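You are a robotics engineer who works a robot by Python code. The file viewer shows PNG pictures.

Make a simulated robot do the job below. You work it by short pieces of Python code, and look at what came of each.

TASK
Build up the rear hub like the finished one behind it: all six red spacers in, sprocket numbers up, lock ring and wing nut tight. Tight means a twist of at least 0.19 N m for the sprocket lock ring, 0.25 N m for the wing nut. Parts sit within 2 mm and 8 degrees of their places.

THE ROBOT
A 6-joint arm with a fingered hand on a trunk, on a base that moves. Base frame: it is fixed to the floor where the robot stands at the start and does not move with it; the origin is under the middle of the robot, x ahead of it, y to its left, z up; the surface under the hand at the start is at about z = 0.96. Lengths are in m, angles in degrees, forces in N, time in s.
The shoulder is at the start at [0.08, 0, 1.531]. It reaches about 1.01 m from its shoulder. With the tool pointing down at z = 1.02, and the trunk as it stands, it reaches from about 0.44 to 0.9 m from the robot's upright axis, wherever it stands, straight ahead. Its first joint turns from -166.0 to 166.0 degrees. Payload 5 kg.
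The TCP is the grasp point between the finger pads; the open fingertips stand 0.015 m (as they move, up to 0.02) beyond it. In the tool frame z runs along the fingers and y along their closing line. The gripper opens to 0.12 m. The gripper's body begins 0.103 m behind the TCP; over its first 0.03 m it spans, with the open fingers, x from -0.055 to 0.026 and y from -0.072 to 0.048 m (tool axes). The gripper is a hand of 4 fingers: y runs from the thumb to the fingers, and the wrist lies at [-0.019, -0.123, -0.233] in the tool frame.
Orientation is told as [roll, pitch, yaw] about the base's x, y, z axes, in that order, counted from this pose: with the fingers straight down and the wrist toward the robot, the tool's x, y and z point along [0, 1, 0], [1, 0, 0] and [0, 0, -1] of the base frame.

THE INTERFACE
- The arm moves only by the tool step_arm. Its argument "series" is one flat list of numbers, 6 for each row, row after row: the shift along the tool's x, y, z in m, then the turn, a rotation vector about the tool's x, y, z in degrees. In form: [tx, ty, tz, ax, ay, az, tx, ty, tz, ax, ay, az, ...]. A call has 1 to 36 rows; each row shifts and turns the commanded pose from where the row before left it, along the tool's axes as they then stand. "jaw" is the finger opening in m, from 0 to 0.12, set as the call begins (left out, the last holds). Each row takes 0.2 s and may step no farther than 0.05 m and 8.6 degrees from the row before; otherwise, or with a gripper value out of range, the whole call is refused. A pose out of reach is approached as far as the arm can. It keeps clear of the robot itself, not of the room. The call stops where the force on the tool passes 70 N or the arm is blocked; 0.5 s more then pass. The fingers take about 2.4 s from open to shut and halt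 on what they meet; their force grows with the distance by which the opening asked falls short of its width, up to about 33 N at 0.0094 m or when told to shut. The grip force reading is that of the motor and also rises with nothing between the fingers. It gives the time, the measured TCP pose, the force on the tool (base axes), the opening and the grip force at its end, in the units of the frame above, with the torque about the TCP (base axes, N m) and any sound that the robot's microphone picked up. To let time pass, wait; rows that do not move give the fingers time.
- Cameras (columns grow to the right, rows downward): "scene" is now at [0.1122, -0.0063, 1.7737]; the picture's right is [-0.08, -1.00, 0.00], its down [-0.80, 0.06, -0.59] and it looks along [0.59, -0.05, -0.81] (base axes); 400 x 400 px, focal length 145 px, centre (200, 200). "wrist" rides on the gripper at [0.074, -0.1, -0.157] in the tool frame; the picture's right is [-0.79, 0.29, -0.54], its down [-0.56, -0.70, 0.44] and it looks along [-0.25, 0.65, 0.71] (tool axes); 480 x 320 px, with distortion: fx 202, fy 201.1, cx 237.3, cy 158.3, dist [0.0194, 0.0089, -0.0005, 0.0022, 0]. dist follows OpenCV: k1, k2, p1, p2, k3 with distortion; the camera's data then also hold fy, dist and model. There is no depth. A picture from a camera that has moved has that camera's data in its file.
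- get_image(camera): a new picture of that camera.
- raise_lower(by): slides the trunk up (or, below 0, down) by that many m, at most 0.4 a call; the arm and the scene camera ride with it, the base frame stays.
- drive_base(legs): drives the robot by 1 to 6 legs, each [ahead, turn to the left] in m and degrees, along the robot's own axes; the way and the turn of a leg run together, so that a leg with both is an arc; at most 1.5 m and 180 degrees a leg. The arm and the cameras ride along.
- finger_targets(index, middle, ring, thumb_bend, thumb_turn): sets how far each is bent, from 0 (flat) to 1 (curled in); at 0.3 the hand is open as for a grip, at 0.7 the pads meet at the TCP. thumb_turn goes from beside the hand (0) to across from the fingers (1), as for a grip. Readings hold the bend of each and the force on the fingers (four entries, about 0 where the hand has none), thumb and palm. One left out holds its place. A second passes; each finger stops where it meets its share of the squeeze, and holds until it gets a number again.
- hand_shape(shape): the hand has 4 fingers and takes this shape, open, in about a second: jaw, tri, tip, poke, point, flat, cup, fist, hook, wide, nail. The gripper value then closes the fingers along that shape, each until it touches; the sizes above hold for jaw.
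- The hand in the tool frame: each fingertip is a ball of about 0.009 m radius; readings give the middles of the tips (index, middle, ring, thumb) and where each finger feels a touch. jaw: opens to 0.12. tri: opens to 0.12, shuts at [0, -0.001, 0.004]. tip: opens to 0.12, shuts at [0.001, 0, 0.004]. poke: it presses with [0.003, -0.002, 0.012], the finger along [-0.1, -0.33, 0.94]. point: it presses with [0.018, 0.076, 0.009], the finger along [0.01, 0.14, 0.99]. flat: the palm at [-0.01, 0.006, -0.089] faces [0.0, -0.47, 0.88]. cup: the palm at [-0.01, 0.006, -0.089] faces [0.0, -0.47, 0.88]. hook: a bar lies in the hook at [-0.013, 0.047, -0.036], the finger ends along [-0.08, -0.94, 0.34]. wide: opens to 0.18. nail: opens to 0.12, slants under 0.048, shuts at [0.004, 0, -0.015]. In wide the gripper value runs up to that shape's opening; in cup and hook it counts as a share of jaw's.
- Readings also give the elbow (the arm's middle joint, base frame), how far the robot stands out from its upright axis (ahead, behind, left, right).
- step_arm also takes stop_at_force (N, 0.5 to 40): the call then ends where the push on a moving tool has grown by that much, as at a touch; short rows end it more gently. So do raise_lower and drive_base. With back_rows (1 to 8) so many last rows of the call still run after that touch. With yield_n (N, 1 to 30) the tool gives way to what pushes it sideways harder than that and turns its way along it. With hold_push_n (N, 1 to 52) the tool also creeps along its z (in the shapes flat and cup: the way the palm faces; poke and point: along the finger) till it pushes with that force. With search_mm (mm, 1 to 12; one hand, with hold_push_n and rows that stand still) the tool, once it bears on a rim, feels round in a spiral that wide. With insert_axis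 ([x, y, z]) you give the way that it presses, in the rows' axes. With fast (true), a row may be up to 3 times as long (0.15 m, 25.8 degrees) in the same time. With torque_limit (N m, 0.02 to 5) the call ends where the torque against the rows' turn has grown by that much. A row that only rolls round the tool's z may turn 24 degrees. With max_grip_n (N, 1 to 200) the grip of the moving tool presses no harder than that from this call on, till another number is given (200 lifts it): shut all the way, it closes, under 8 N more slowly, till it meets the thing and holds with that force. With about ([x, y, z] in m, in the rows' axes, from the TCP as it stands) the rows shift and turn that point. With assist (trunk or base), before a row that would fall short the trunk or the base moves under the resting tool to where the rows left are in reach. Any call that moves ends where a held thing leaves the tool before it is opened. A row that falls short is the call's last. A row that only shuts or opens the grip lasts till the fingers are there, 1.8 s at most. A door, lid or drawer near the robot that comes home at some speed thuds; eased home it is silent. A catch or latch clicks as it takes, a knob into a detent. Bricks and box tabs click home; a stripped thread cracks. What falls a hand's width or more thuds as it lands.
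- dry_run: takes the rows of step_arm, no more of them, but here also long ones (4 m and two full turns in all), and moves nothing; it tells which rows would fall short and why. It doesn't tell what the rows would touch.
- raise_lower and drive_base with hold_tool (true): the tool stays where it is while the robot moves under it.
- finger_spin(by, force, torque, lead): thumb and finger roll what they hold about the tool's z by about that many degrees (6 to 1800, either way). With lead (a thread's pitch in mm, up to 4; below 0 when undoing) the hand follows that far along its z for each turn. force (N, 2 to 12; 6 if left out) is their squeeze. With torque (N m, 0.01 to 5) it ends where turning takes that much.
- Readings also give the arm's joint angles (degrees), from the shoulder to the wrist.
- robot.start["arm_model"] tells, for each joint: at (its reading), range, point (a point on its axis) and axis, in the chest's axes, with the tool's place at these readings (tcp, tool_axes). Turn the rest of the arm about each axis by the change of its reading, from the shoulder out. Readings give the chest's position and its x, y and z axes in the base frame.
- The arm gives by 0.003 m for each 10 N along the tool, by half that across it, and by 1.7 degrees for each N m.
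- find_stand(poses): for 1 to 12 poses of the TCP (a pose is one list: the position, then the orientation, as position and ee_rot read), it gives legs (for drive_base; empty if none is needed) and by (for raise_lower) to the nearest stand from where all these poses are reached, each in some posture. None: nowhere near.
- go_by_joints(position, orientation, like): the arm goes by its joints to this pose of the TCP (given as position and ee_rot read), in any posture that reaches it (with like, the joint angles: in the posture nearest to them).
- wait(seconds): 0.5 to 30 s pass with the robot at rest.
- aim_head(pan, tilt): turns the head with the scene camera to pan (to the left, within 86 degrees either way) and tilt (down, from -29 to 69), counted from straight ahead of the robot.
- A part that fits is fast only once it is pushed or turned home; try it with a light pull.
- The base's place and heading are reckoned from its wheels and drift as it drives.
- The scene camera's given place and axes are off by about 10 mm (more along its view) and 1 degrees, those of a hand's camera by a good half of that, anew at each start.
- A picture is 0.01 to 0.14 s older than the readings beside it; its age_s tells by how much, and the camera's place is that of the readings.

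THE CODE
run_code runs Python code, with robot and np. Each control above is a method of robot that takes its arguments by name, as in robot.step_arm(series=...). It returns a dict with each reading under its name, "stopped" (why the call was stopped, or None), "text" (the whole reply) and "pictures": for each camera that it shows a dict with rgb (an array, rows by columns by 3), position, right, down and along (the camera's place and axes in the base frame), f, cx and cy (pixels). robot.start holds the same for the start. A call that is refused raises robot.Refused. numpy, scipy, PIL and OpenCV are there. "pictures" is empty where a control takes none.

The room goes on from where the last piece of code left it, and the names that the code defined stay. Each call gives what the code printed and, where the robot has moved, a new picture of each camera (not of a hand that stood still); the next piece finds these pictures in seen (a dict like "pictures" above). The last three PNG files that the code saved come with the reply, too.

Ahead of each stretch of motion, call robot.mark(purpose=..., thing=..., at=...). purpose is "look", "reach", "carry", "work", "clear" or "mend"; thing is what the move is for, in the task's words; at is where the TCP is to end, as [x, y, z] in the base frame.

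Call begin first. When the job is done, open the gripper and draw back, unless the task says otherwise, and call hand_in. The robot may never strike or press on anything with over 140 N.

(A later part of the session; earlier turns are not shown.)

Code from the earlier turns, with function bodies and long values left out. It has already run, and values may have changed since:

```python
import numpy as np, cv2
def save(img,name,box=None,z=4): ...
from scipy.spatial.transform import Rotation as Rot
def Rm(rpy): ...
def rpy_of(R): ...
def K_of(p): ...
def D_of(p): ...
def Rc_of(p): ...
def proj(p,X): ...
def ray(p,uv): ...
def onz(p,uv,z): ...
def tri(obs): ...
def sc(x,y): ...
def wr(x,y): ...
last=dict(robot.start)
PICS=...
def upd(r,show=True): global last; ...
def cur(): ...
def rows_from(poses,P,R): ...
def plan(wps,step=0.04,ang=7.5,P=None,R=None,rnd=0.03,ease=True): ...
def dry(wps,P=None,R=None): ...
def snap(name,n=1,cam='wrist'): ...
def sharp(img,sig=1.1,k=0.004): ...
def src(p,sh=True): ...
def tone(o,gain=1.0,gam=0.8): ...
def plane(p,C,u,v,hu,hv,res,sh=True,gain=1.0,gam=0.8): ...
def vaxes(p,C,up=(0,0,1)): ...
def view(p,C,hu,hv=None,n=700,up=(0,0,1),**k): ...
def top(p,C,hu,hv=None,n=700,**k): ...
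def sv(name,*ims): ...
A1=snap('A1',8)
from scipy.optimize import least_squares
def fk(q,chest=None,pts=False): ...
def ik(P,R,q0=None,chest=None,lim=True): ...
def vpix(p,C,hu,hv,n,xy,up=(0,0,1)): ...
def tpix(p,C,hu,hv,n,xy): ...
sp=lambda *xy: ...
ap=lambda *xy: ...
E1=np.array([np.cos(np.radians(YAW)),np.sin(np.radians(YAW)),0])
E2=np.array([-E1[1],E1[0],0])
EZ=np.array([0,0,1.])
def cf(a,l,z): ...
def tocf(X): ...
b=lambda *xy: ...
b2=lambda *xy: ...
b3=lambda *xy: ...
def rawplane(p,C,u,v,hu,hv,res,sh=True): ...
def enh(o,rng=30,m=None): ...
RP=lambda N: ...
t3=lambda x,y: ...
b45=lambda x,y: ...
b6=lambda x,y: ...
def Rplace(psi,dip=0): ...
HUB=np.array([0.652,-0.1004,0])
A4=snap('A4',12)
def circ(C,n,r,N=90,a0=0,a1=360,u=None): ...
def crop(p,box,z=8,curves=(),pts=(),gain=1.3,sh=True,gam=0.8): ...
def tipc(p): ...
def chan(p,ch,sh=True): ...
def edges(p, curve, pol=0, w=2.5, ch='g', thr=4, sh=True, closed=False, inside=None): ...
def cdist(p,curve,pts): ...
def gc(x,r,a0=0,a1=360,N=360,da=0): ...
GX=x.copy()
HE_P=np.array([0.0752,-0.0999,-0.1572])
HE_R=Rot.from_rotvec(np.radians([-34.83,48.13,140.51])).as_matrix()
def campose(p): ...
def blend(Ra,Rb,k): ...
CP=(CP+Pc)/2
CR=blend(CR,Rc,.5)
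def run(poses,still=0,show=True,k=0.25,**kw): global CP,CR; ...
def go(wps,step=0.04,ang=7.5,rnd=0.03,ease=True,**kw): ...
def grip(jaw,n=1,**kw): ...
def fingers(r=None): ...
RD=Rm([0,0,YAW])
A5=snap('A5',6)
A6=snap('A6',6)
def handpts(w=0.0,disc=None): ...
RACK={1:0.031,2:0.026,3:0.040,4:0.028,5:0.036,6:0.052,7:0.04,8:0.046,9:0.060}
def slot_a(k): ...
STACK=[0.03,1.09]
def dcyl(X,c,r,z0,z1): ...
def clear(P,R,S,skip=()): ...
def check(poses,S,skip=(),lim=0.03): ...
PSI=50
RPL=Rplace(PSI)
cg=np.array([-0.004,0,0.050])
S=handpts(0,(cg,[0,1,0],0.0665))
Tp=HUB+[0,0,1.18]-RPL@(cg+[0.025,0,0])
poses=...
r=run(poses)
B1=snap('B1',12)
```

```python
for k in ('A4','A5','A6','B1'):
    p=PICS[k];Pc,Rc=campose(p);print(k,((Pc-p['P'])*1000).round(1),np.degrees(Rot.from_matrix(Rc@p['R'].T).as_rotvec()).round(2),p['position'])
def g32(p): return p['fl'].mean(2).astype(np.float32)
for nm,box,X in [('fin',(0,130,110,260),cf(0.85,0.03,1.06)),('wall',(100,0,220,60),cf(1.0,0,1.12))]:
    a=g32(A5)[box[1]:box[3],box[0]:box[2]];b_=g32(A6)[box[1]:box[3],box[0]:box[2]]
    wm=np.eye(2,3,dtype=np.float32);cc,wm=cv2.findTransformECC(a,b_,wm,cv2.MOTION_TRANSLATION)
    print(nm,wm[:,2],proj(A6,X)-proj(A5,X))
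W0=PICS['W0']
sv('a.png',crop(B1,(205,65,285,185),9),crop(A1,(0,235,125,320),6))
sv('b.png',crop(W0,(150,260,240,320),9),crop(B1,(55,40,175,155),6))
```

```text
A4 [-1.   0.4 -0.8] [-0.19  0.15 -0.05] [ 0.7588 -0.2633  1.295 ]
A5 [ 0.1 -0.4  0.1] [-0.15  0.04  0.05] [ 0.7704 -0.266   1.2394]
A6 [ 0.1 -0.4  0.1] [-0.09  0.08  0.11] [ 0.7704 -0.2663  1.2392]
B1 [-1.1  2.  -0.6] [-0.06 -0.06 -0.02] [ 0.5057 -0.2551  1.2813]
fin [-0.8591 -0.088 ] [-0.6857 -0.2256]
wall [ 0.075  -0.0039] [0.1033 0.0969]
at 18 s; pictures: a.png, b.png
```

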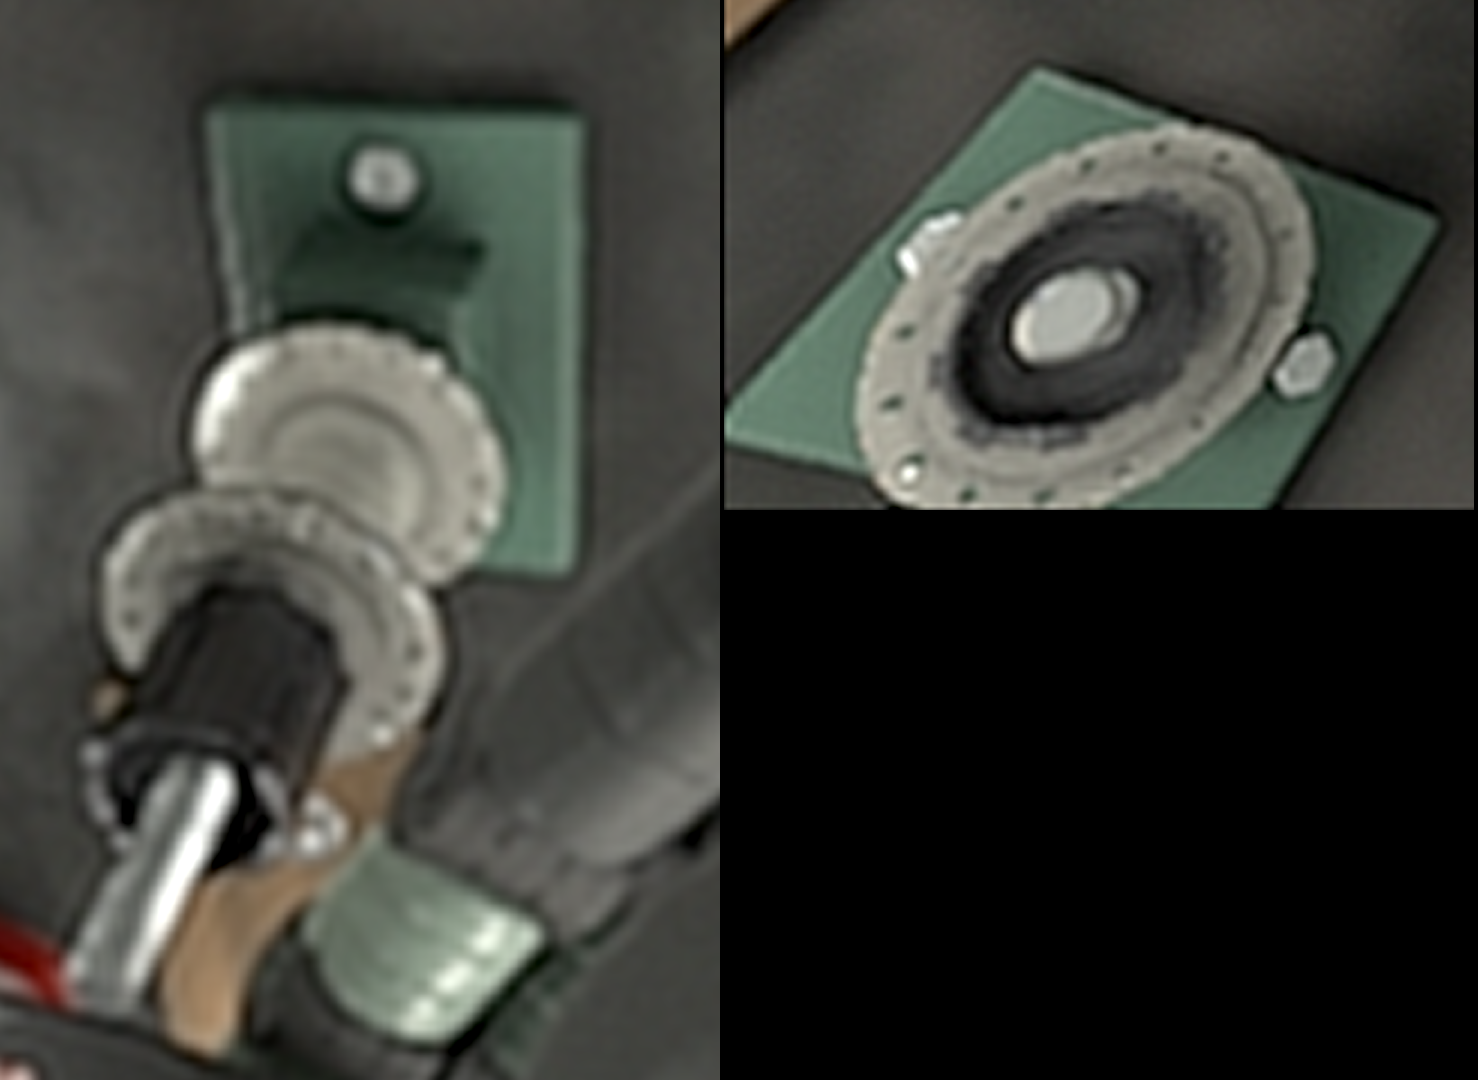

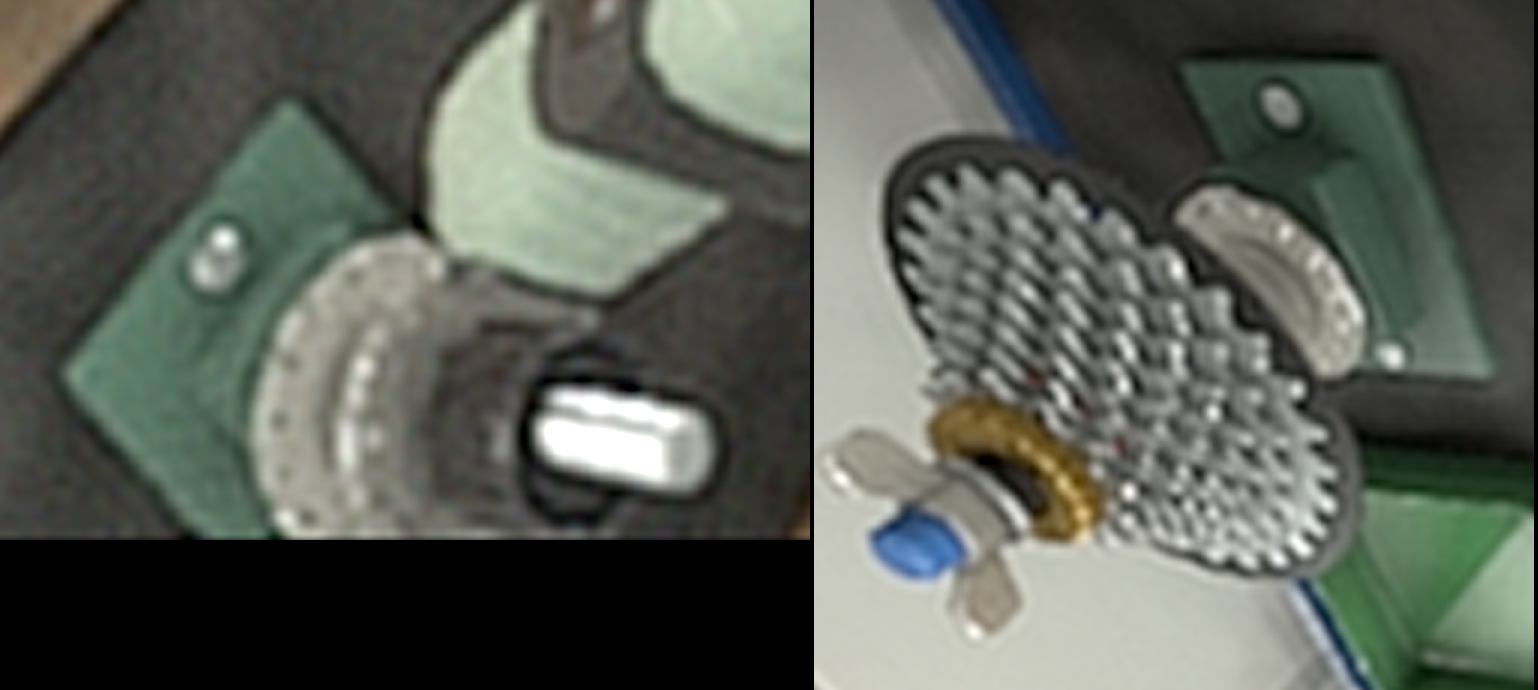

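```python
def cp(box,z,x,y,ox=0): return np.array([box[0]+(x-ox+.5)/z-.5,box[1]+(y+.5)/z-.5])
bB=lambda x,y:cp((205,65),9,x,y); bA=lambda x,y:cp((0,235),6,x,y,724); bW=lambda x,y:cp((150,260),9,x,y); bF=lambda x,y:cp((55,40),6,x,y,814)
PT={
'pFR':[(B1,bB(208,108)),(A1,bA(1440,215))],
'pFL':[(A1,bA(1040,66)),(W0,bW(291,97))],
'pNL':[(B1,bB(572,575)),(W0,bW(63,375))],
'boltR':[(B1,bB(383,180)),(A1,bA(1305,365))],
'axle':[(A1,bA(1062,315)),(W0,bW(692,450))],
'cap':[(B1,bF(912,548)),(A4,t3(75,397)),(A1,t3(599,427))],
'fFR':[(B1,bF(1182,63))],
'scrNL':[(B1,t3(957,23))],
}
for k,o in PT.items():
    if len(o)>1:
        X,e=tri(o);print(k,X,tocf(X),e)
    else: print(k,tocf(onz(o[0][0],o[0][1],0.96)))
def hubc(h):
    return [circ([h[0],h[1],z],EZ,r,n) for z,r,n in ((1.003,.028,60),(1.047,.028,60),(1.087,.017,40),(1.128,.006,16))]
sv('a.png',crop(B1,(205,65,285,185),8,hubc(HUB)),crop(A1,(0,235,125,320),6,hubc(HUB)))
```

```text
pFR [ 0.6712 -0.1585  0.9615] [0.6874 0.0567 0.9615] [array([-0.45, -0.25]), array([-0.57,  0.4 ])]
pFL [ 0.7024 -0.0639  0.9565] [0.6877 0.1563 0.9565] [array([-0.1 ,  0.31]), array([ 0.07, -0.2 ])]
pNL [ 0.6345 -0.0397  0.9613] [0.6157 0.1583 0.9613] [array([0.09, 0.01]), array([ 0.07, -0.08])]
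boltR [ 0.64   -0.1385  0.9689] [0.6514 0.066  0.9689] [array([-0.29, -0.16]), array([-0.43,  0.33])]
axle [ 0.652  -0.1004  1.1348] [0.6511 0.106  1.1348] [array([-0.02,  0.1 ]), array([ 0.01, -0.05])]
cap [ 0.84   -0.2032  1.1341] [0.8617 0.0663 1.1341] [array([-0.07,  0.71]), array([2.4 , 2.05]), array([-0.31, -0.31])]
fFR [0.8987 0.0169 0.96  ]
scrNL [ 0.5578 -0.03    0.96  ]
at 18 s; pictures: a.png
```

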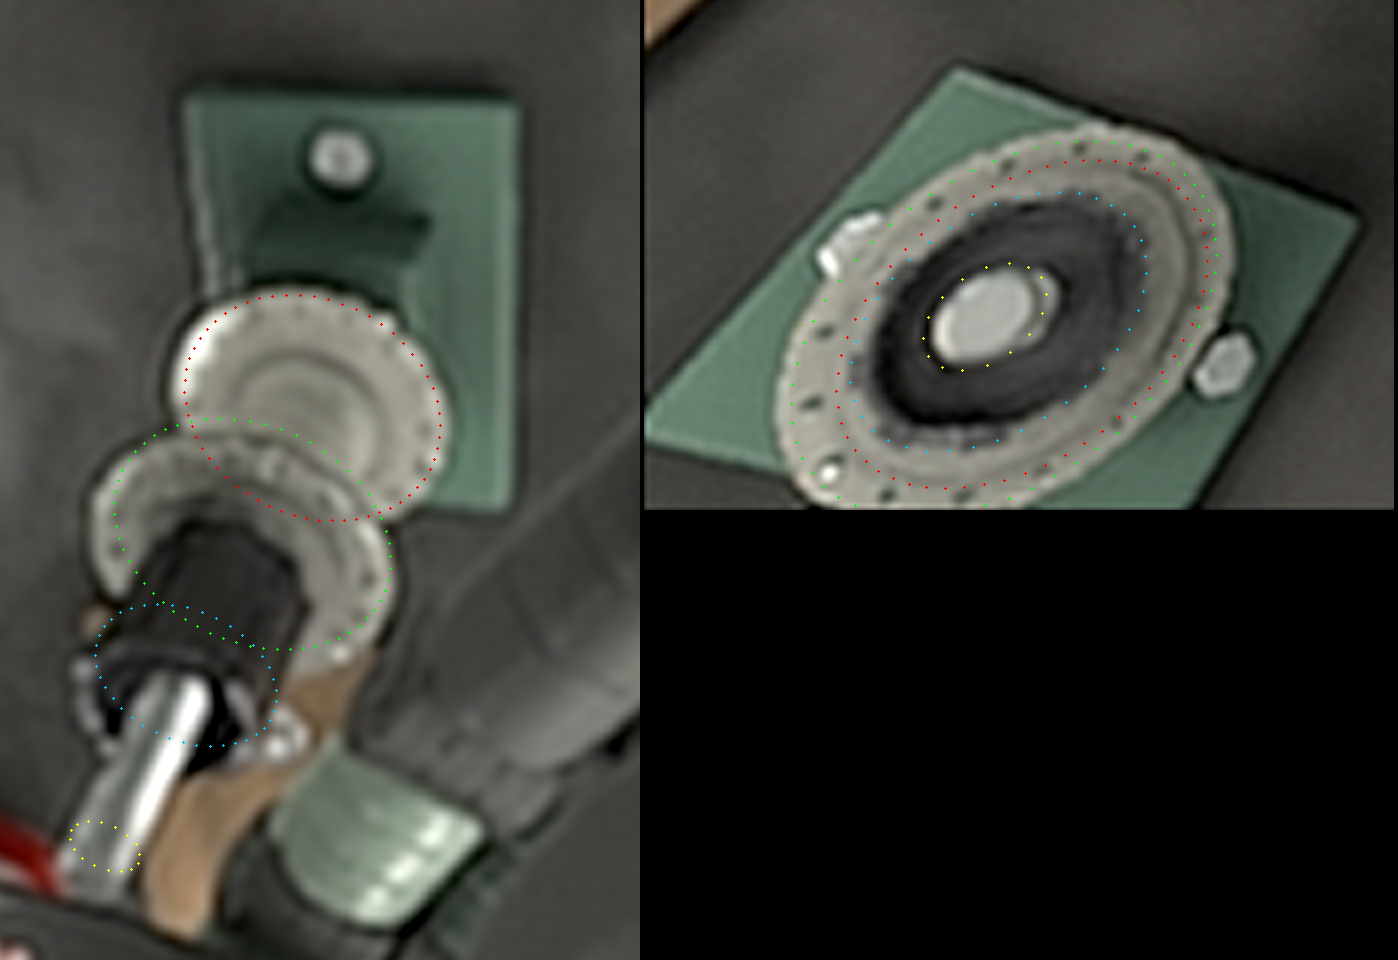

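```python
G=dict(yaw=-18.0,hx=0.6526,hy=-0.1002,z1=1.005,z2=1.051,r2=0.0295,z3=1.096,r3=0.0172,z4=1.137,r4=0.005,zp=0.961,ha=0.036,hl=0.05,
       fx=0.84,fy=-0.2032,zg=1.056,rg=0.0665,zb=0.961,bl=-0.0235,br=-0.169,bn=0.551,ga=0.915,gl=-0.0943,gz=1.032,
       sbr=0.2085,sbf=0.738,sbn=0.55,sbl=0.44,zt=0.955)
for k in('ex','ey','ez','eax','eay','eaz'): G[k]=0.0
G['df']=0.0
def cam(p,g=None,d=None):
    g=g or G; q=dict(p); 
    pos=p.get('pos0',p['position']); Rc=p['Rc0'] if 'Rc0' in p else Rc_of(p)
    Rt=Rc.T@HE_R.T
    pos=pos+Rt@np.array([g['ex'],g['ey'],g['ez']])
    Rc=Rc@Rot.from_rotvec(-Rt@np.radians([g['eax'],g['eay'],g['eaz']])).as_matrix()
    if d is not None:
        pos=pos+d[:3]; Rc=Rc@Rot.from_rotvec(-np.radians(d[3:])).as_matrix()
    q['pos0']=p.get('pos0',p['position']); q['Rc0']=p['Rc0'] if 'Rc0' in p else Rc_of(p)
    q.update(position=pos,right=Rc[0],down=Rc[1],along=Rc[2],f=202.0*(1+g['df']),fy=201.1*(1+g['df']))
    return q
def ax(g): 
    a=np.radians(g['yaw']);return np.array([np.cos(a),np.sin(a),0]),np.array([-np.sin(a),np.cos(a),0])
def slab(p,c,r,z0,z1,a0=0,a1=360,N=60):
    # angles counted from the direction toward the camera
    d=p['position'][:2]-c; b=np.arctan2(d[1],d[0]); t=b+np.radians(np.linspace(a0,a1,N))
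    n=np.c_[np.cos(t),np.sin(t)]; X=c+r*n; f=((p['position'][:2]-X)*n).sum(1)>0
    return np.c_[X,np.where(f,z0,z1)]
def sil(p,c,r,z0,z1,side,N=20):
    d=p['position'][:2]-c; b=np.arctan2(d[1],d[0])+side*np.arccos(r/np.linalg.norm(d))
    return np.c_[np.tile(c+r*np.array([np.cos(b),np.sin(b)]),(N,1)),np.linspace(z0,z1,N)]
def bedge(p,g,c,n,off,s0,s1,z0,z1,N=30,toponly=False):
    e1,e2=ax(g); nn={'f':e1,'n':-e1,'l':e2,'r':-e2}[n]; t=e2 if n in'fn' else e1
    X=np.r_[c[:2],0]+nn*off+t*np.linspace(s0,s1,N)[:,None]
    X[:,2]=z0 if ((p['position']-X[0])@nn>0 and not toponly) else z1
    return X
H=lambda g:np.array([g['hx'],g['hy']]); F=lambda g:np.array([g['fx'],g['fy']]); O=np.zeros(2)
OBS=[]
def add(name,fn,pol,ins,ch='g',thr=4,w=2.5): OBS.append(dict(n=name,fn=fn,pol=pol,ins=ins,ch=ch,thr=thr,w=w))
hin=lambda z:(lambda g:np.r_[H(g),g[z]]); fin=lambda z:(lambda g:np.r_[F(g),g[z]])
def plate(name,C,ins,segs):
    for n,s0,s1 in segs:
        add(name,lambda p,g,n=n,s0=s0,s1=s1:bedge(p,g,C(g),n,g['ha'] if n in'fn' else g['hl'],s0,s1,g['zp']-.005,g['zp'],20,True),-1,ins,'g',3)
plate('A1',H,hin('zp'),[('f',-.046,-.02),('f',.02,.046),('l',-.033,-.012),('l',.012,.033),('r',-.02,.033),('n',.025,.046)])
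plate('W0',H,hin('zp'),[('f',.015,.046),('l',-.032,.032),('n',.015,.046)])
plate('B1',H,hin('zp'),[('f',-.046,-.0),('r',-.032,.032),('n',-.046,.046),('l',-.033,-.02)])
plate('B1',F,fin('zp'),[('f',-.046,-.025),('r',-.03,.03),('n',-.046,.046),('l',-.033,-.005)])
add('A1',lambda p,g:slab(p,H(g),g['r2'],g['z2']-.003,g['z2'],0,360,90),-1,hin('z2'))
add('W0',lambda p,g:slab(p,H(g),g['r2'],g['z1']-.003,g['z1'],-70,70,40),-1,hin('z1'))
add('B1',lambda p,g:slab(p,H(g),g['r2'],g['z1']-.003,g['z1'],-115,115,60),-1,hin('z1'))
add('B1',lambda p,g:slab(p,H(g),g['r2'],g['z2']-.003,g['z2'],55,125,25),-1,hin('z2'))
add('B1',lambda p,g:slab(p,H(g),g['r2'],g['z2']-.003,g['z2'],-115,-55,25),-1,hin('z2'))
add('B1',lambda p,g:slab(p,F(g),g['r2'],g['z1']-.003,g['z1'],-90,90,40),-1,fin('z1'))
add('A1',lambda p,g:slab(p,H(g),g['r4'],g['z4']-.001,g['z4'],90,270,16),-1,hin('z4'))
add('W0',lambda p,g:slab(p,H(g),g['r4'],g['z4']-.001,g['z4'],100,260,12),-1,hin('z4'))
for nm in('W0','B1'):
  for sd in(1,-1): add(nm,lambda p,g,sd=sd:sil(p,H(g),g['r4'],g['z3']+.003,g['z4']-.008,sd),-1,lambda g:np.r_[H(g),1.115])
rin=lambda g:cf(0.7,-0.095,0.96)
for nm,s0,s1 in [('A1',.63,.85),('A2',.56,.72),('A3',.70,.93),('A4',.76,.9),('A5',.8,.9),('B1',.56,.9),('W0',.7,.8)]:
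    add(nm,lambda p,g,s0=s0,s1=s1:bedge(p,g,O,'l',g['bl'],s0,s1,g['zb']-.005,g['zb'],40,True),-1,rin,'red',1.5)
for nm,s0,s1 in [('A1',.63,.68),('A2',.56,.64),('A3',.62,.72),('A4',.79,.86)]:
    add(nm,lambda p,g,s0=s0,s1=s1:bedge(p,g,O,'r',-g['br'],s0,s1,g['zb']-.005,g['zb'],25,True),-1,rin,'red',1.5)
for nm,s0,s1 in [('A2',-.16,-.05),('B1',-.045,-.028)]:
    add(nm,lambda p,g,s0=s0,s1=s1:bedge(p,g,O,'n',-g['bn'],s0,s1,g['zb']-.005,g['zb'],25,True),-1,rin,'red',1.5)
for nm,a0,a1 in [('A2',80,150),('A3',25,160)]:
    add(nm,lambda p,g,a0=a0,a1=a1:circ(cf(g['ga'],g['gl'],g['gz']),E1,g['rg'],40,a0,a1,u=E2),1,lambda g:cf(g['ga'],g['gl'],g['gz']),thr=12)
add('B1',lambda p,g:slab(p,F(g),g['rg'],g['zg']-.003,g['zg'],-150,-75,25),1,fin('zg'),thr=10)
DP={}
def extract(names=None):
    for o in OBS:
        if names and o['n'] not in names: continue
        src(PICS[o['n']]); p=cam(PICS[o['n']],G,DP.get(o['n']))
        o['pts']=edges(p,o['fn'](p,G),o['pol'],o['w'],o['ch'],o['thr'],inside=o['ins'](G))
def show(nm,box,z,extra=()):
    p=cam(PICS[nm],G,DP.get(nm)); oo=[o for o in OBS if o['n']==nm]
    return crop(p,box,z,[np.vstack([o['fn'](p,G) for o in oo])]+list(extra),np.vstack([o['pts'] for o in oo]))
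extract()
sv('a.png',show('B1',(50,0,340,190),5))
sv('b.png',show('A1',(0,180,260,320),3.5),show('W0',(150,250,290,320),4))
sv('c.png',show('A2',(0,0,280,200),2.7),show('A3',(0,0,260,300),2.7))
```

```text
at 18 s; pictures: a.png, b.png, c.png
```

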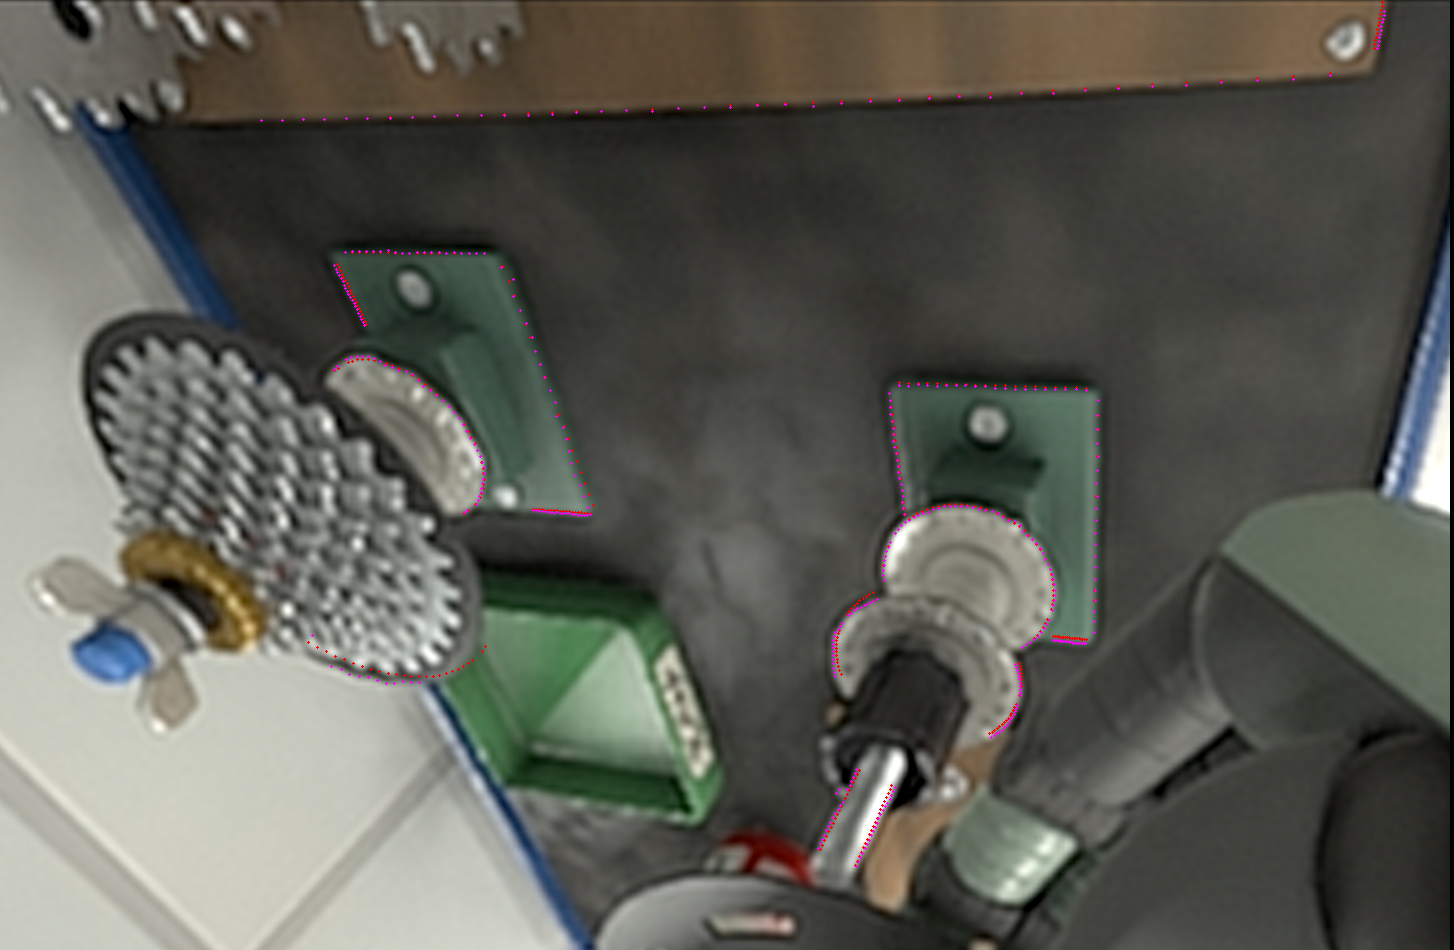

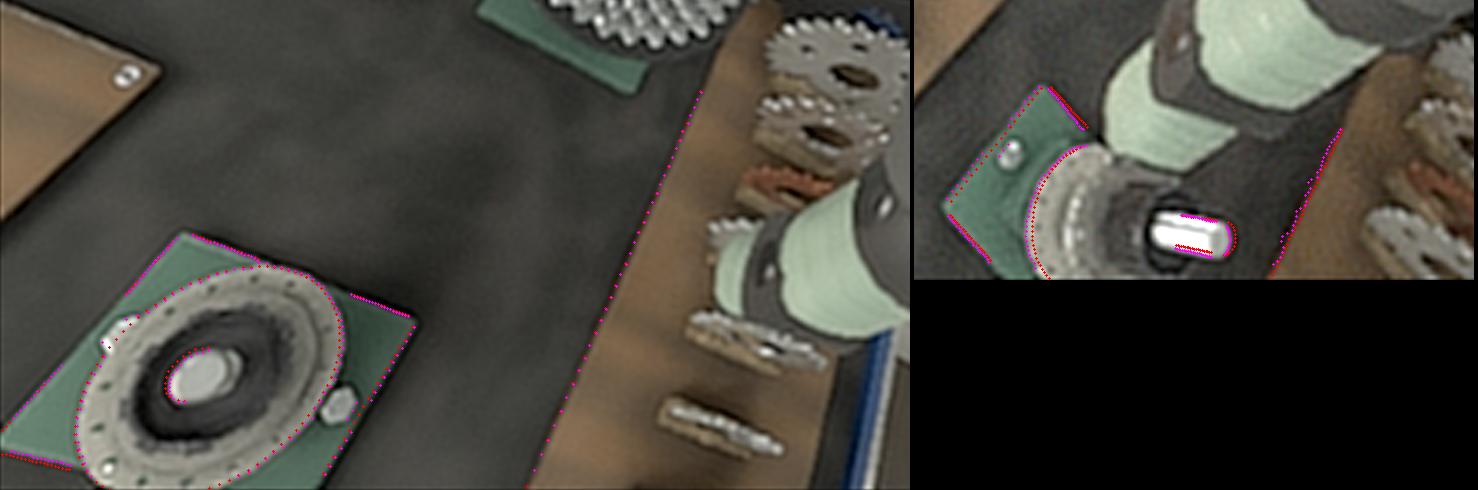

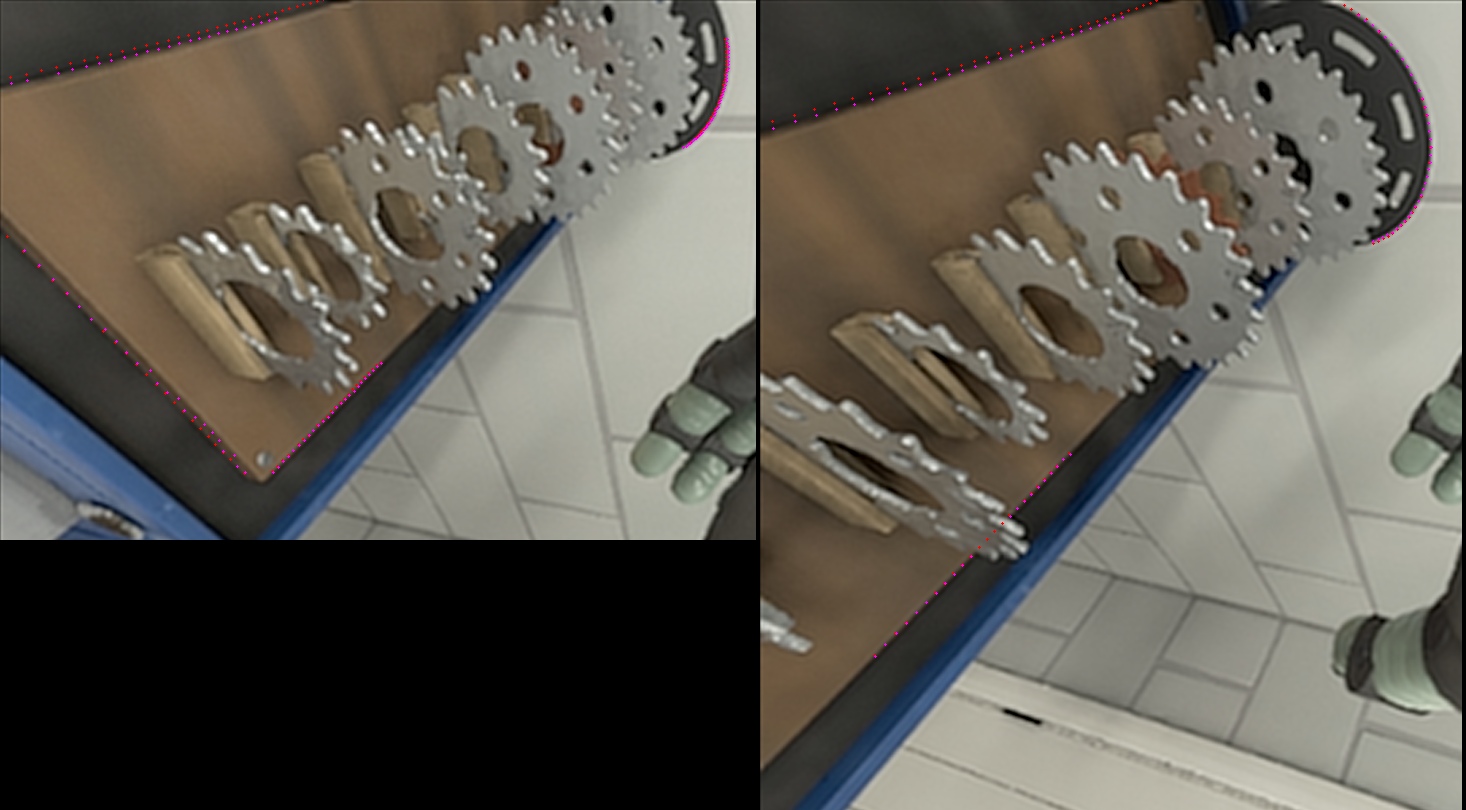

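```python
G.update(wa=1.003,wz0=1.122,wz1=1.135,wl0=0.166,wl1=0.18,wl2=-0.168,wl3=-0.154)
def wallline(g,hor,v,s0,s1,N=25):
    e1,e2=ax(g);t=np.linspace(s0,s1,N)[:,None]
    return e1*g['wa']+(e2*t+EZ*v if hor else e2*v+EZ*t)
sv('a.png',*[plane(cam(PICS[k]),cf(1.003,0.05,1.15),-E2,-EZ,0.3,0.15,0.0012,gain=1.2) for k in('A1','A3','A4')])
sv('b.png',*[plane(cam(PICS[k]),cf(1.003,0.05,1.15),-E2,-EZ,0.3,0.15,0.0012,gain=1.2) for k in('W0','A5','B1')])
PRI={'ex':.004,'ey':.004,'ez':.004,'eax':.5,'eay':.5,'eaz':.5,'df':0.003}
PTS={}
def solve(keys,dnames=(),sp=0.0004,sr=0.05,obs=None,sig=0.3,verbose=True):
    obs=[o for o in (obs or OBS) if len(o['pts'])]
    sc_=np.array([0.1 if k in('yaw','eax','eay','eaz') or k.startswith('t_') else 0.001 for k in keys]+[.001,.001,.001,.1,.1,.1]*len(dnames))
    x0=np.r_[[G[k] for k in keys],np.concatenate([DP.get(n,np.zeros(6)) for n in dnames]) if dnames else []]
    def un(x):
        g=dict(G);g.update(zip(keys,x));d=dict(DP)
        for i,n in enumerate(dnames): d[n]=x[len(keys)+6*i:len(keys)+6*i+6]
        return g,d
    def res(x,split=False):
        g,d=un(x);cs={};R=[]
        for o in obs:
            n=o['n']
            if n not in cs: cs[n]=cam(PICS[n],g,d.get(n))
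            e=cdist(cs[n],o['fn'](cs[n],g),o['pts'])
            if not split:
                e=e/sig; e=np.sign(e)*np.sqrt(2*(np.sqrt(1+e*e)-1))*np.sqrt(min(1,3/len(e)))*o.get('wt',1)
            R.append(e)
        if split: return R
        R.append([g[k]/PRI[k] for k in keys if k in PRI])
        for n in dnames: R.append(d[n]/np.array([sp]*3+[sr]*3))
        return np.concatenate(R)
    o=least_squares(lambda y:res(x0+y*sc_),np.zeros(len(x0)),diff_step=None,jac='2-point',max_nfev=15)
    x=x0+o.x*sc_;g,d=un(x);G.update(g);DP.update(d)
    cov=np.linalg.pinv(o.jac.T@o.jac);sd=np.sqrt(np.diag(cov))*sc_
    if verbose:
        print('cost',round(o.cost,1),' '.join('%s=%.4f(%.4f)'%(k,G[k],s_) for k,s_ in zip(keys,sd)))
        for n in dnames: print(n,(DP[n][:3]*1000).round(2),DP[n][3:].round(3))
        print([(o_['n'],round(float(np.median(e)),2),round(float(np.std(e)),2)) for o_,e in zip(obs,res(x,True))])
KEYS=['yaw','hx','hy','z1','z2','r2','z4','r4','zp','ha','hl','fx','fy','zg','rg','zb','bl','br','bn','ga','gl','gz','ex','ey','ez','eax','eay','eaz']
import time;t0=time.time()
solve(KEYS);extract();solve(KEYS);print(time.time()-t0)
```

```text
cost 62.8 yaw=-17.8967(0.0634) hx=0.6528(0.0004) hy=-0.1012(0.0001) z1=1.0031(0.0009) z2=1.0526(0.0007) r2=0.0297(0.0001) z4=1.1336(0.0008) r4=0.0056(0.0001) zp=0.9604(0.0008) ha=0.0357(0.0001) hl=0.0505(0.0001) fx=0.8427(0.0009) fy=-0.2038(0.0003) zg=1.0611(0.0013) rg=0.0650(0.0011) zb=0.9612(0.0007) bl=-0.0253(0.0008) br=-0.1695(0.0010) bn=0.5517(0.0004) ga=0.9156(0.0059) gl=-0.0929(0.0020) gz=1.0329(0.0024) ex=0.0023(0.0003) ey=0.0014(0.0006) ez=-0.0015(0.0003) eax=0.1543(0.0502) eay=-0.4078(0.0467) eaz=-0.1288(0.0347)
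[('A1', 0.04, 0.05), ('A1', 0.14, 0.11), ('A1', -0.12, 0.06), ('A1', -0.16, 0.09), ('A1', -0.39, 1.1), ('A1', -0.24, 0.09), ('W0', 0.31, 0.15), ('W0', 0.37, 1.26), ('W0', 0.35, 0.09), ('B1', -0.37, 0.13), ('B1', 0.09, 0.16), ('B1', 0.22, 0.16), ('B1', 0.07, 0.08), ('B1', -0.25, 0.09), ('B1', -0.07, 0.11), ('B1', 0.59, 0.54), ('B1', 0.03, 0.07), ('A1', 0.04, 0.55), ('W0', -0.08, 0.28), ('B1', 0.01, 0.18), ('B1', 0.13, 0.3), ('B1', -0.1, 0.17), ('B1', -0.06, 0.3), ('A1', -0.02, 0.37), ('W0', 0.01, 0.05), ('W0', 0.11, 0.05), ('W0', 0.18, 0.13), ('B1', -0.06, 0.49), ('B1', 0.02, 0.18), ('A1', -0.48, 0.16), ('A2', 0.45, 0.35), ('A3', -0.21, 0.25), ('A4', 0.18, 0.17), ('A5', -0.1, 0.21), ('B1', -0.52, 0.45), ('W0', 0.08, 0.45), ('A2', -0.13, 0.13), ('A3', -0.14, 0.11), ('A4', 0.53, 0.16), ('A2', 0.01, 0.77), ('B1', -0.01, 0.05), ('A2', 0.12, 0.07), ('A3', -0.11, 0.11), ('B1', 0.02, 1.13)]
cost 56.4 yaw=-17.8365(0.0585) hx=0.6524(0.0004) hy=-0.1012(0.0001) z1=1.0034(0.0009) z2=1.0528(0.0010) r2=0.0297(0.0001) z4=1.1340(0.0009) r4=0.0055(0.0001) zp=0.9606(0.0008) ha=0.0357(0.0001) hl=0.0506(0.0001) fx=0.8424(0.0008) fy=-0.2039(0.0003) zg=1.0621(0.0012) rg=0.0646(0.0010) zb=0.9613(0.0007) bl=-0.0263(0.0008) br=-0.1702(0.0009) bn=0.5513(0.0004) ga=0.9141(0.0058) gl=-0.0923(0.0019) gz=1.0340(0.0023) ex=0.0021(0.0003) ey=0.0010(0.0006) ez=-0.0019(0.0003) eax=0.1591(0.0553) eay=-0.3880(0.0464) eaz=-0.1243(0.0346)
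[('A1', 0.05, 0.05), ('A1', 0.12, 0.12), ('A1', -0.08, 0.05), ('A1', -0.21, 0.09), ('A1', -0.37, 0.87), ('A1', -0.26, 0.08), ('W0', 0.22, 0.17), ('W0', 0.35, 0.21), ('W0', 0.38, 0.09), ('B1', -0.39, 0.12), ('B1', 0.12, 0.15), ('B1', 0.21, 0.14), ('B1', 0.12, 0.08), ('B1', -0.19, 0.09), ('B1', -0.07, 0.1), ('B1', 0.61, 0.56), ('B1', 0.0, 0.05), ('A1', 0.03, 0.44), ('W0', -0.05, 0.27), ('B1', 0.02, 0.18), ('B1', 0.12, 0.3), ('B1', -0.1, 0.19), ('B1', -0.02, 0.3), ('A1', 0.18, 0.49), ('W0', 0.03, 0.1), ('W0', 0.09, 0.07), ('W0', 0.19, 0.09), ('B1', -0.07, 0.55), ('B1', 0.02, 0.18), ('A1', -0.39, 0.13), ('A2', 0.54, 0.24), ('A3', -0.08, 0.18), ('A4', 0.2, 0.15), ('A5', -0.08, 0.18), ('B1', -0.35, 0.29), ('W0', -0.01, 0.58), ('A2', -0.06, 0.14), ('A3', -0.11, 0.12), ('A4', 0.36, 0.27), ('A2', -0.01, 0.98), ('B1', 0.04, 0.05), ('A2', 0.09, 0.12), ('A3', -0.1, 0.11), ('B1', 0.01, 0.92)]
20.690240144729614
at 18 s; pictures: a.png, b.png
```

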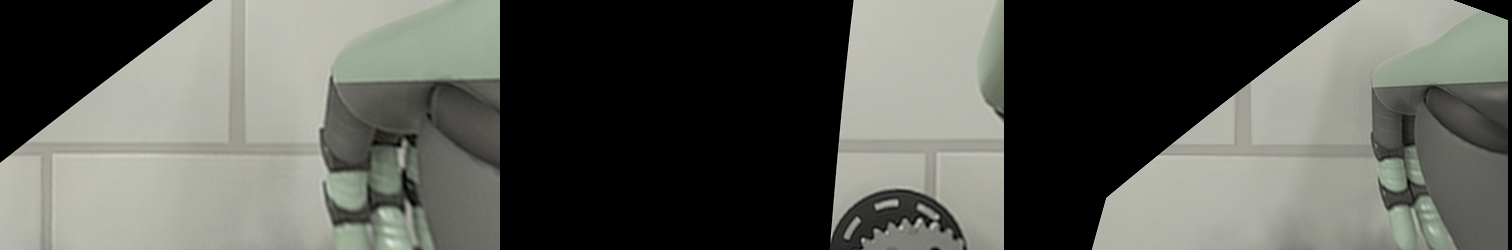

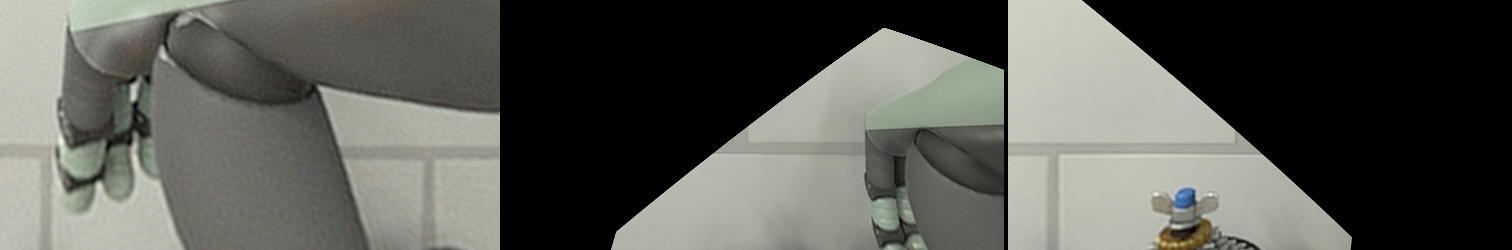

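```python
def tool(p):
    # tool pose from the camera's own pose data
    R=(p['Rc0'] if 'Rc0' in p else Rc_of(p)).T@HE_R.T; return p.get('pos0',p['position'])-R@HE_P,R
def discR(g): # in-hand axes: u along tool x, v along tool z, n toward the thumb
    return Rot.from_rotvec(np.radians([g['t_x'],0,g['t_z']])).as_matrix()
def dring(p,g,r,a0,a1,N,kind,th):
    # angle 0 = tool +x, 90 = tool +z ; kind 'out' silhouette of rim, 'in' see-through of bore, 'top'
    P,R=tool(p);D=R@discR(g);C=P+R@np.array([g['dx'],g['dy'],g['dz']]);t=np.radians(np.linspace(a0,a1,N))
    n=np.cos(t)[:,None]*D[:,0]+np.sin(t)[:,None]*D[:,2];X=C+r*n;f=((p['position']-X)*n).sum(1)>0
    s=np.full(N,-.5) if kind=='top' else np.where(f==(kind=='out'),.5,-.5)
    return X+s[:,None]*th*D[:,1]
def dcen(nm):
    def f(g):
        P,R=tool(PICS[nm]);return P+R@np.array([g['dx'],g['dy'],g['dz']])
    return f
G.update(dx=-0.003,dy=0.0,dz=0.049,t_x=0.,t_z=3.,rb=0.0178,thg=0.002,rg=0.0655)
OBS_H=list(OBS);OBS.clear()
add('B1',lambda p,g:dring(p,g,g['rg'],20,185,70,'out',g['thg']),1,dcen('B1'),thr=8,w=5)
add('B1',lambda p,g:dring(p,g,g['rg'],-60,20,40,'out',g['thg']),0,dcen('B1'),thr=4,w=4)
add('B1',lambda p,g:dring(p,g,g['rb'],-50,170,50,'in',g['thg']),-1,dcen('B1'),thr=10,w=4)
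for it in range(3):
    extract();solve(['dx','dy','dz','t_x','t_z','rb'],verbose=it==2)
    for o in OBS:o['w']=2
for rg in (0.0645,0.0665,0.0655):
    G['rg']=rg;solve(['dx','dy','dz','t_x','t_z','rb'])
    D=discR(G);print('  plane y at pinch',G['dy']-((0-G['dx'])*D[0,1]+(0.003-G['dz'])*D[2,1])/D[1,1])
p=cam(B1)
sv('a.png',show('B1',(160,160,290,260),7),crop(p,(205,120,255,175),12,[circ(np.r_[H(G),z],EZ,0.0172,50) for z in(1.056,1.096)]+[circ(np.r_[H(G),1.096],EZ,0.014,40)],gain=2))
```

```text
cost 4.1 dx=-0.0038(0.0004) dy=-0.0002(0.0010) dz=0.0472(0.0024) t_x=1.4856(0.4161) t_z=5.2046(0.5726) rb=0.0187(0.0005)
[('B1', 0.1, 0.23), ('B1', -0.22, 0.55), ('B1', -0.09, 0.2)]
cost 4.1 dx=-0.0026(0.0004) dy=-0.0017(0.0009) dz=0.0441(0.0024) t_x=1.4758(0.4166) t_z=5.1994(0.5733) rb=0.0185(0.0005)
[('B1', 0.1, 0.23), ('B1', -0.23, 0.55), ('B1', -0.09, 0.21)]
  plane y at pinch -0.0004469499680711138
cost 4.1 dx=-0.0050(0.0004) dy=0.0013(0.0010) dz=0.0503(0.0024) t_x=1.4950(0.4156) t_z=5.2097(0.5718) rb=0.0190(0.0005)
[('B1', 0.09, 0.23), ('B1', -0.22, 0.55), ('B1', -0.09, 0.2)]
  plane y at pinch 0.0029535830710357104
cost 4.1 dx=-0.0038(0.0004) dy=-0.0002(0.0010) dz=0.0472(0.0024) t_x=1.4855(0.4161) t_z=5.2047(0.5726) rb=0.0187(0.0005)
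[('B1', 0.1, 0.23), ('B1', -0.22, 0.55), ('B1', -0.09, 0.2)]
  plane y at pinch 0.0012529823863500445
at 18 s; pictures: a.png
```

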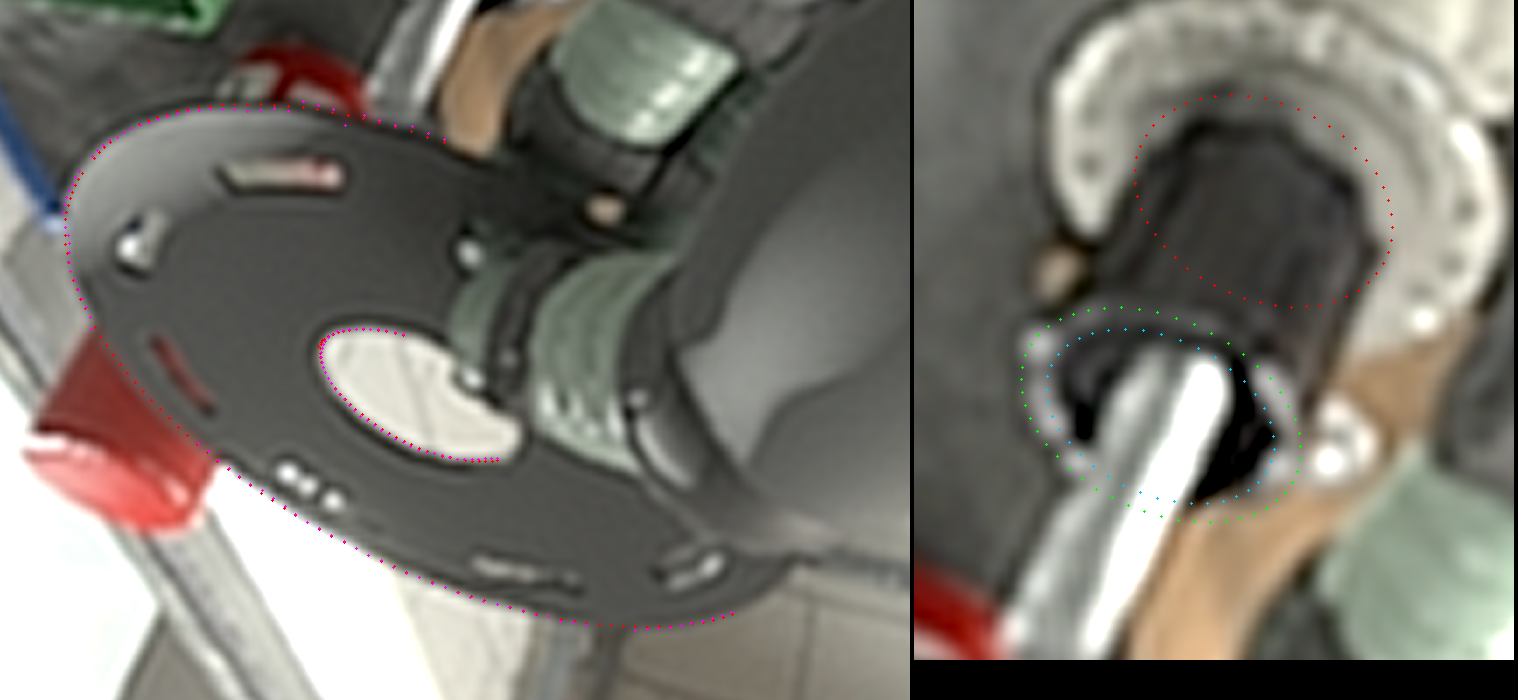

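```python
OBS_G=list(OBS);OBS.clear()
gin=lambda g:cf(g['ga'],g['gl'],g['gz'])
for nm,a0,a1,pol,thr in [('A4',-45,20,0,2),('A4',20,100,1,4),('A5',-30,10,0,2),('A5',10,80,1,4)]:
    add(nm,lambda p,g,a0=a0,a1=a1:circ(cf(g['ga'],g['gl'],g['gz']),E1,g['rg'],30,a0,a1,u=E2),pol,gin,thr=thr)
add('A1',lambda p,g:slab(p,F(g),g['rg'],g['zg']-.002,g['zg'],-180,180,90),0,fin('zg'),thr=3,w=2)
add('A4',lambda p,g:slab(p,F(g),g['rg'],g['zg']-.002,g['zg'],-180,180,140),0,fin('zg'),thr=2,w=2.5)
add('A5',lambda p,g:slab(p,F(g),g['rg'],g['zg']-.002,g['zg'],-180,180,140),0,fin('zg'),thr=2,w=2.5)
add('B1',lambda p,g:slab(p,F(g),g['rg'],g['zg']-.002,g['zg'],-180,180,90),0,fin('zg'),thr=3,w=2)
G['rg']=0.065
extract()
sv('a.png',show('A4',(0,100,250,280),3),show('A5',(0,80,250,280),3))
sv('b.png',show('A1',(135,120,230,210),7),show('B1',(55,50,160,150),7))
```

```text
at 18 s; pictures: a.png, b.png
```

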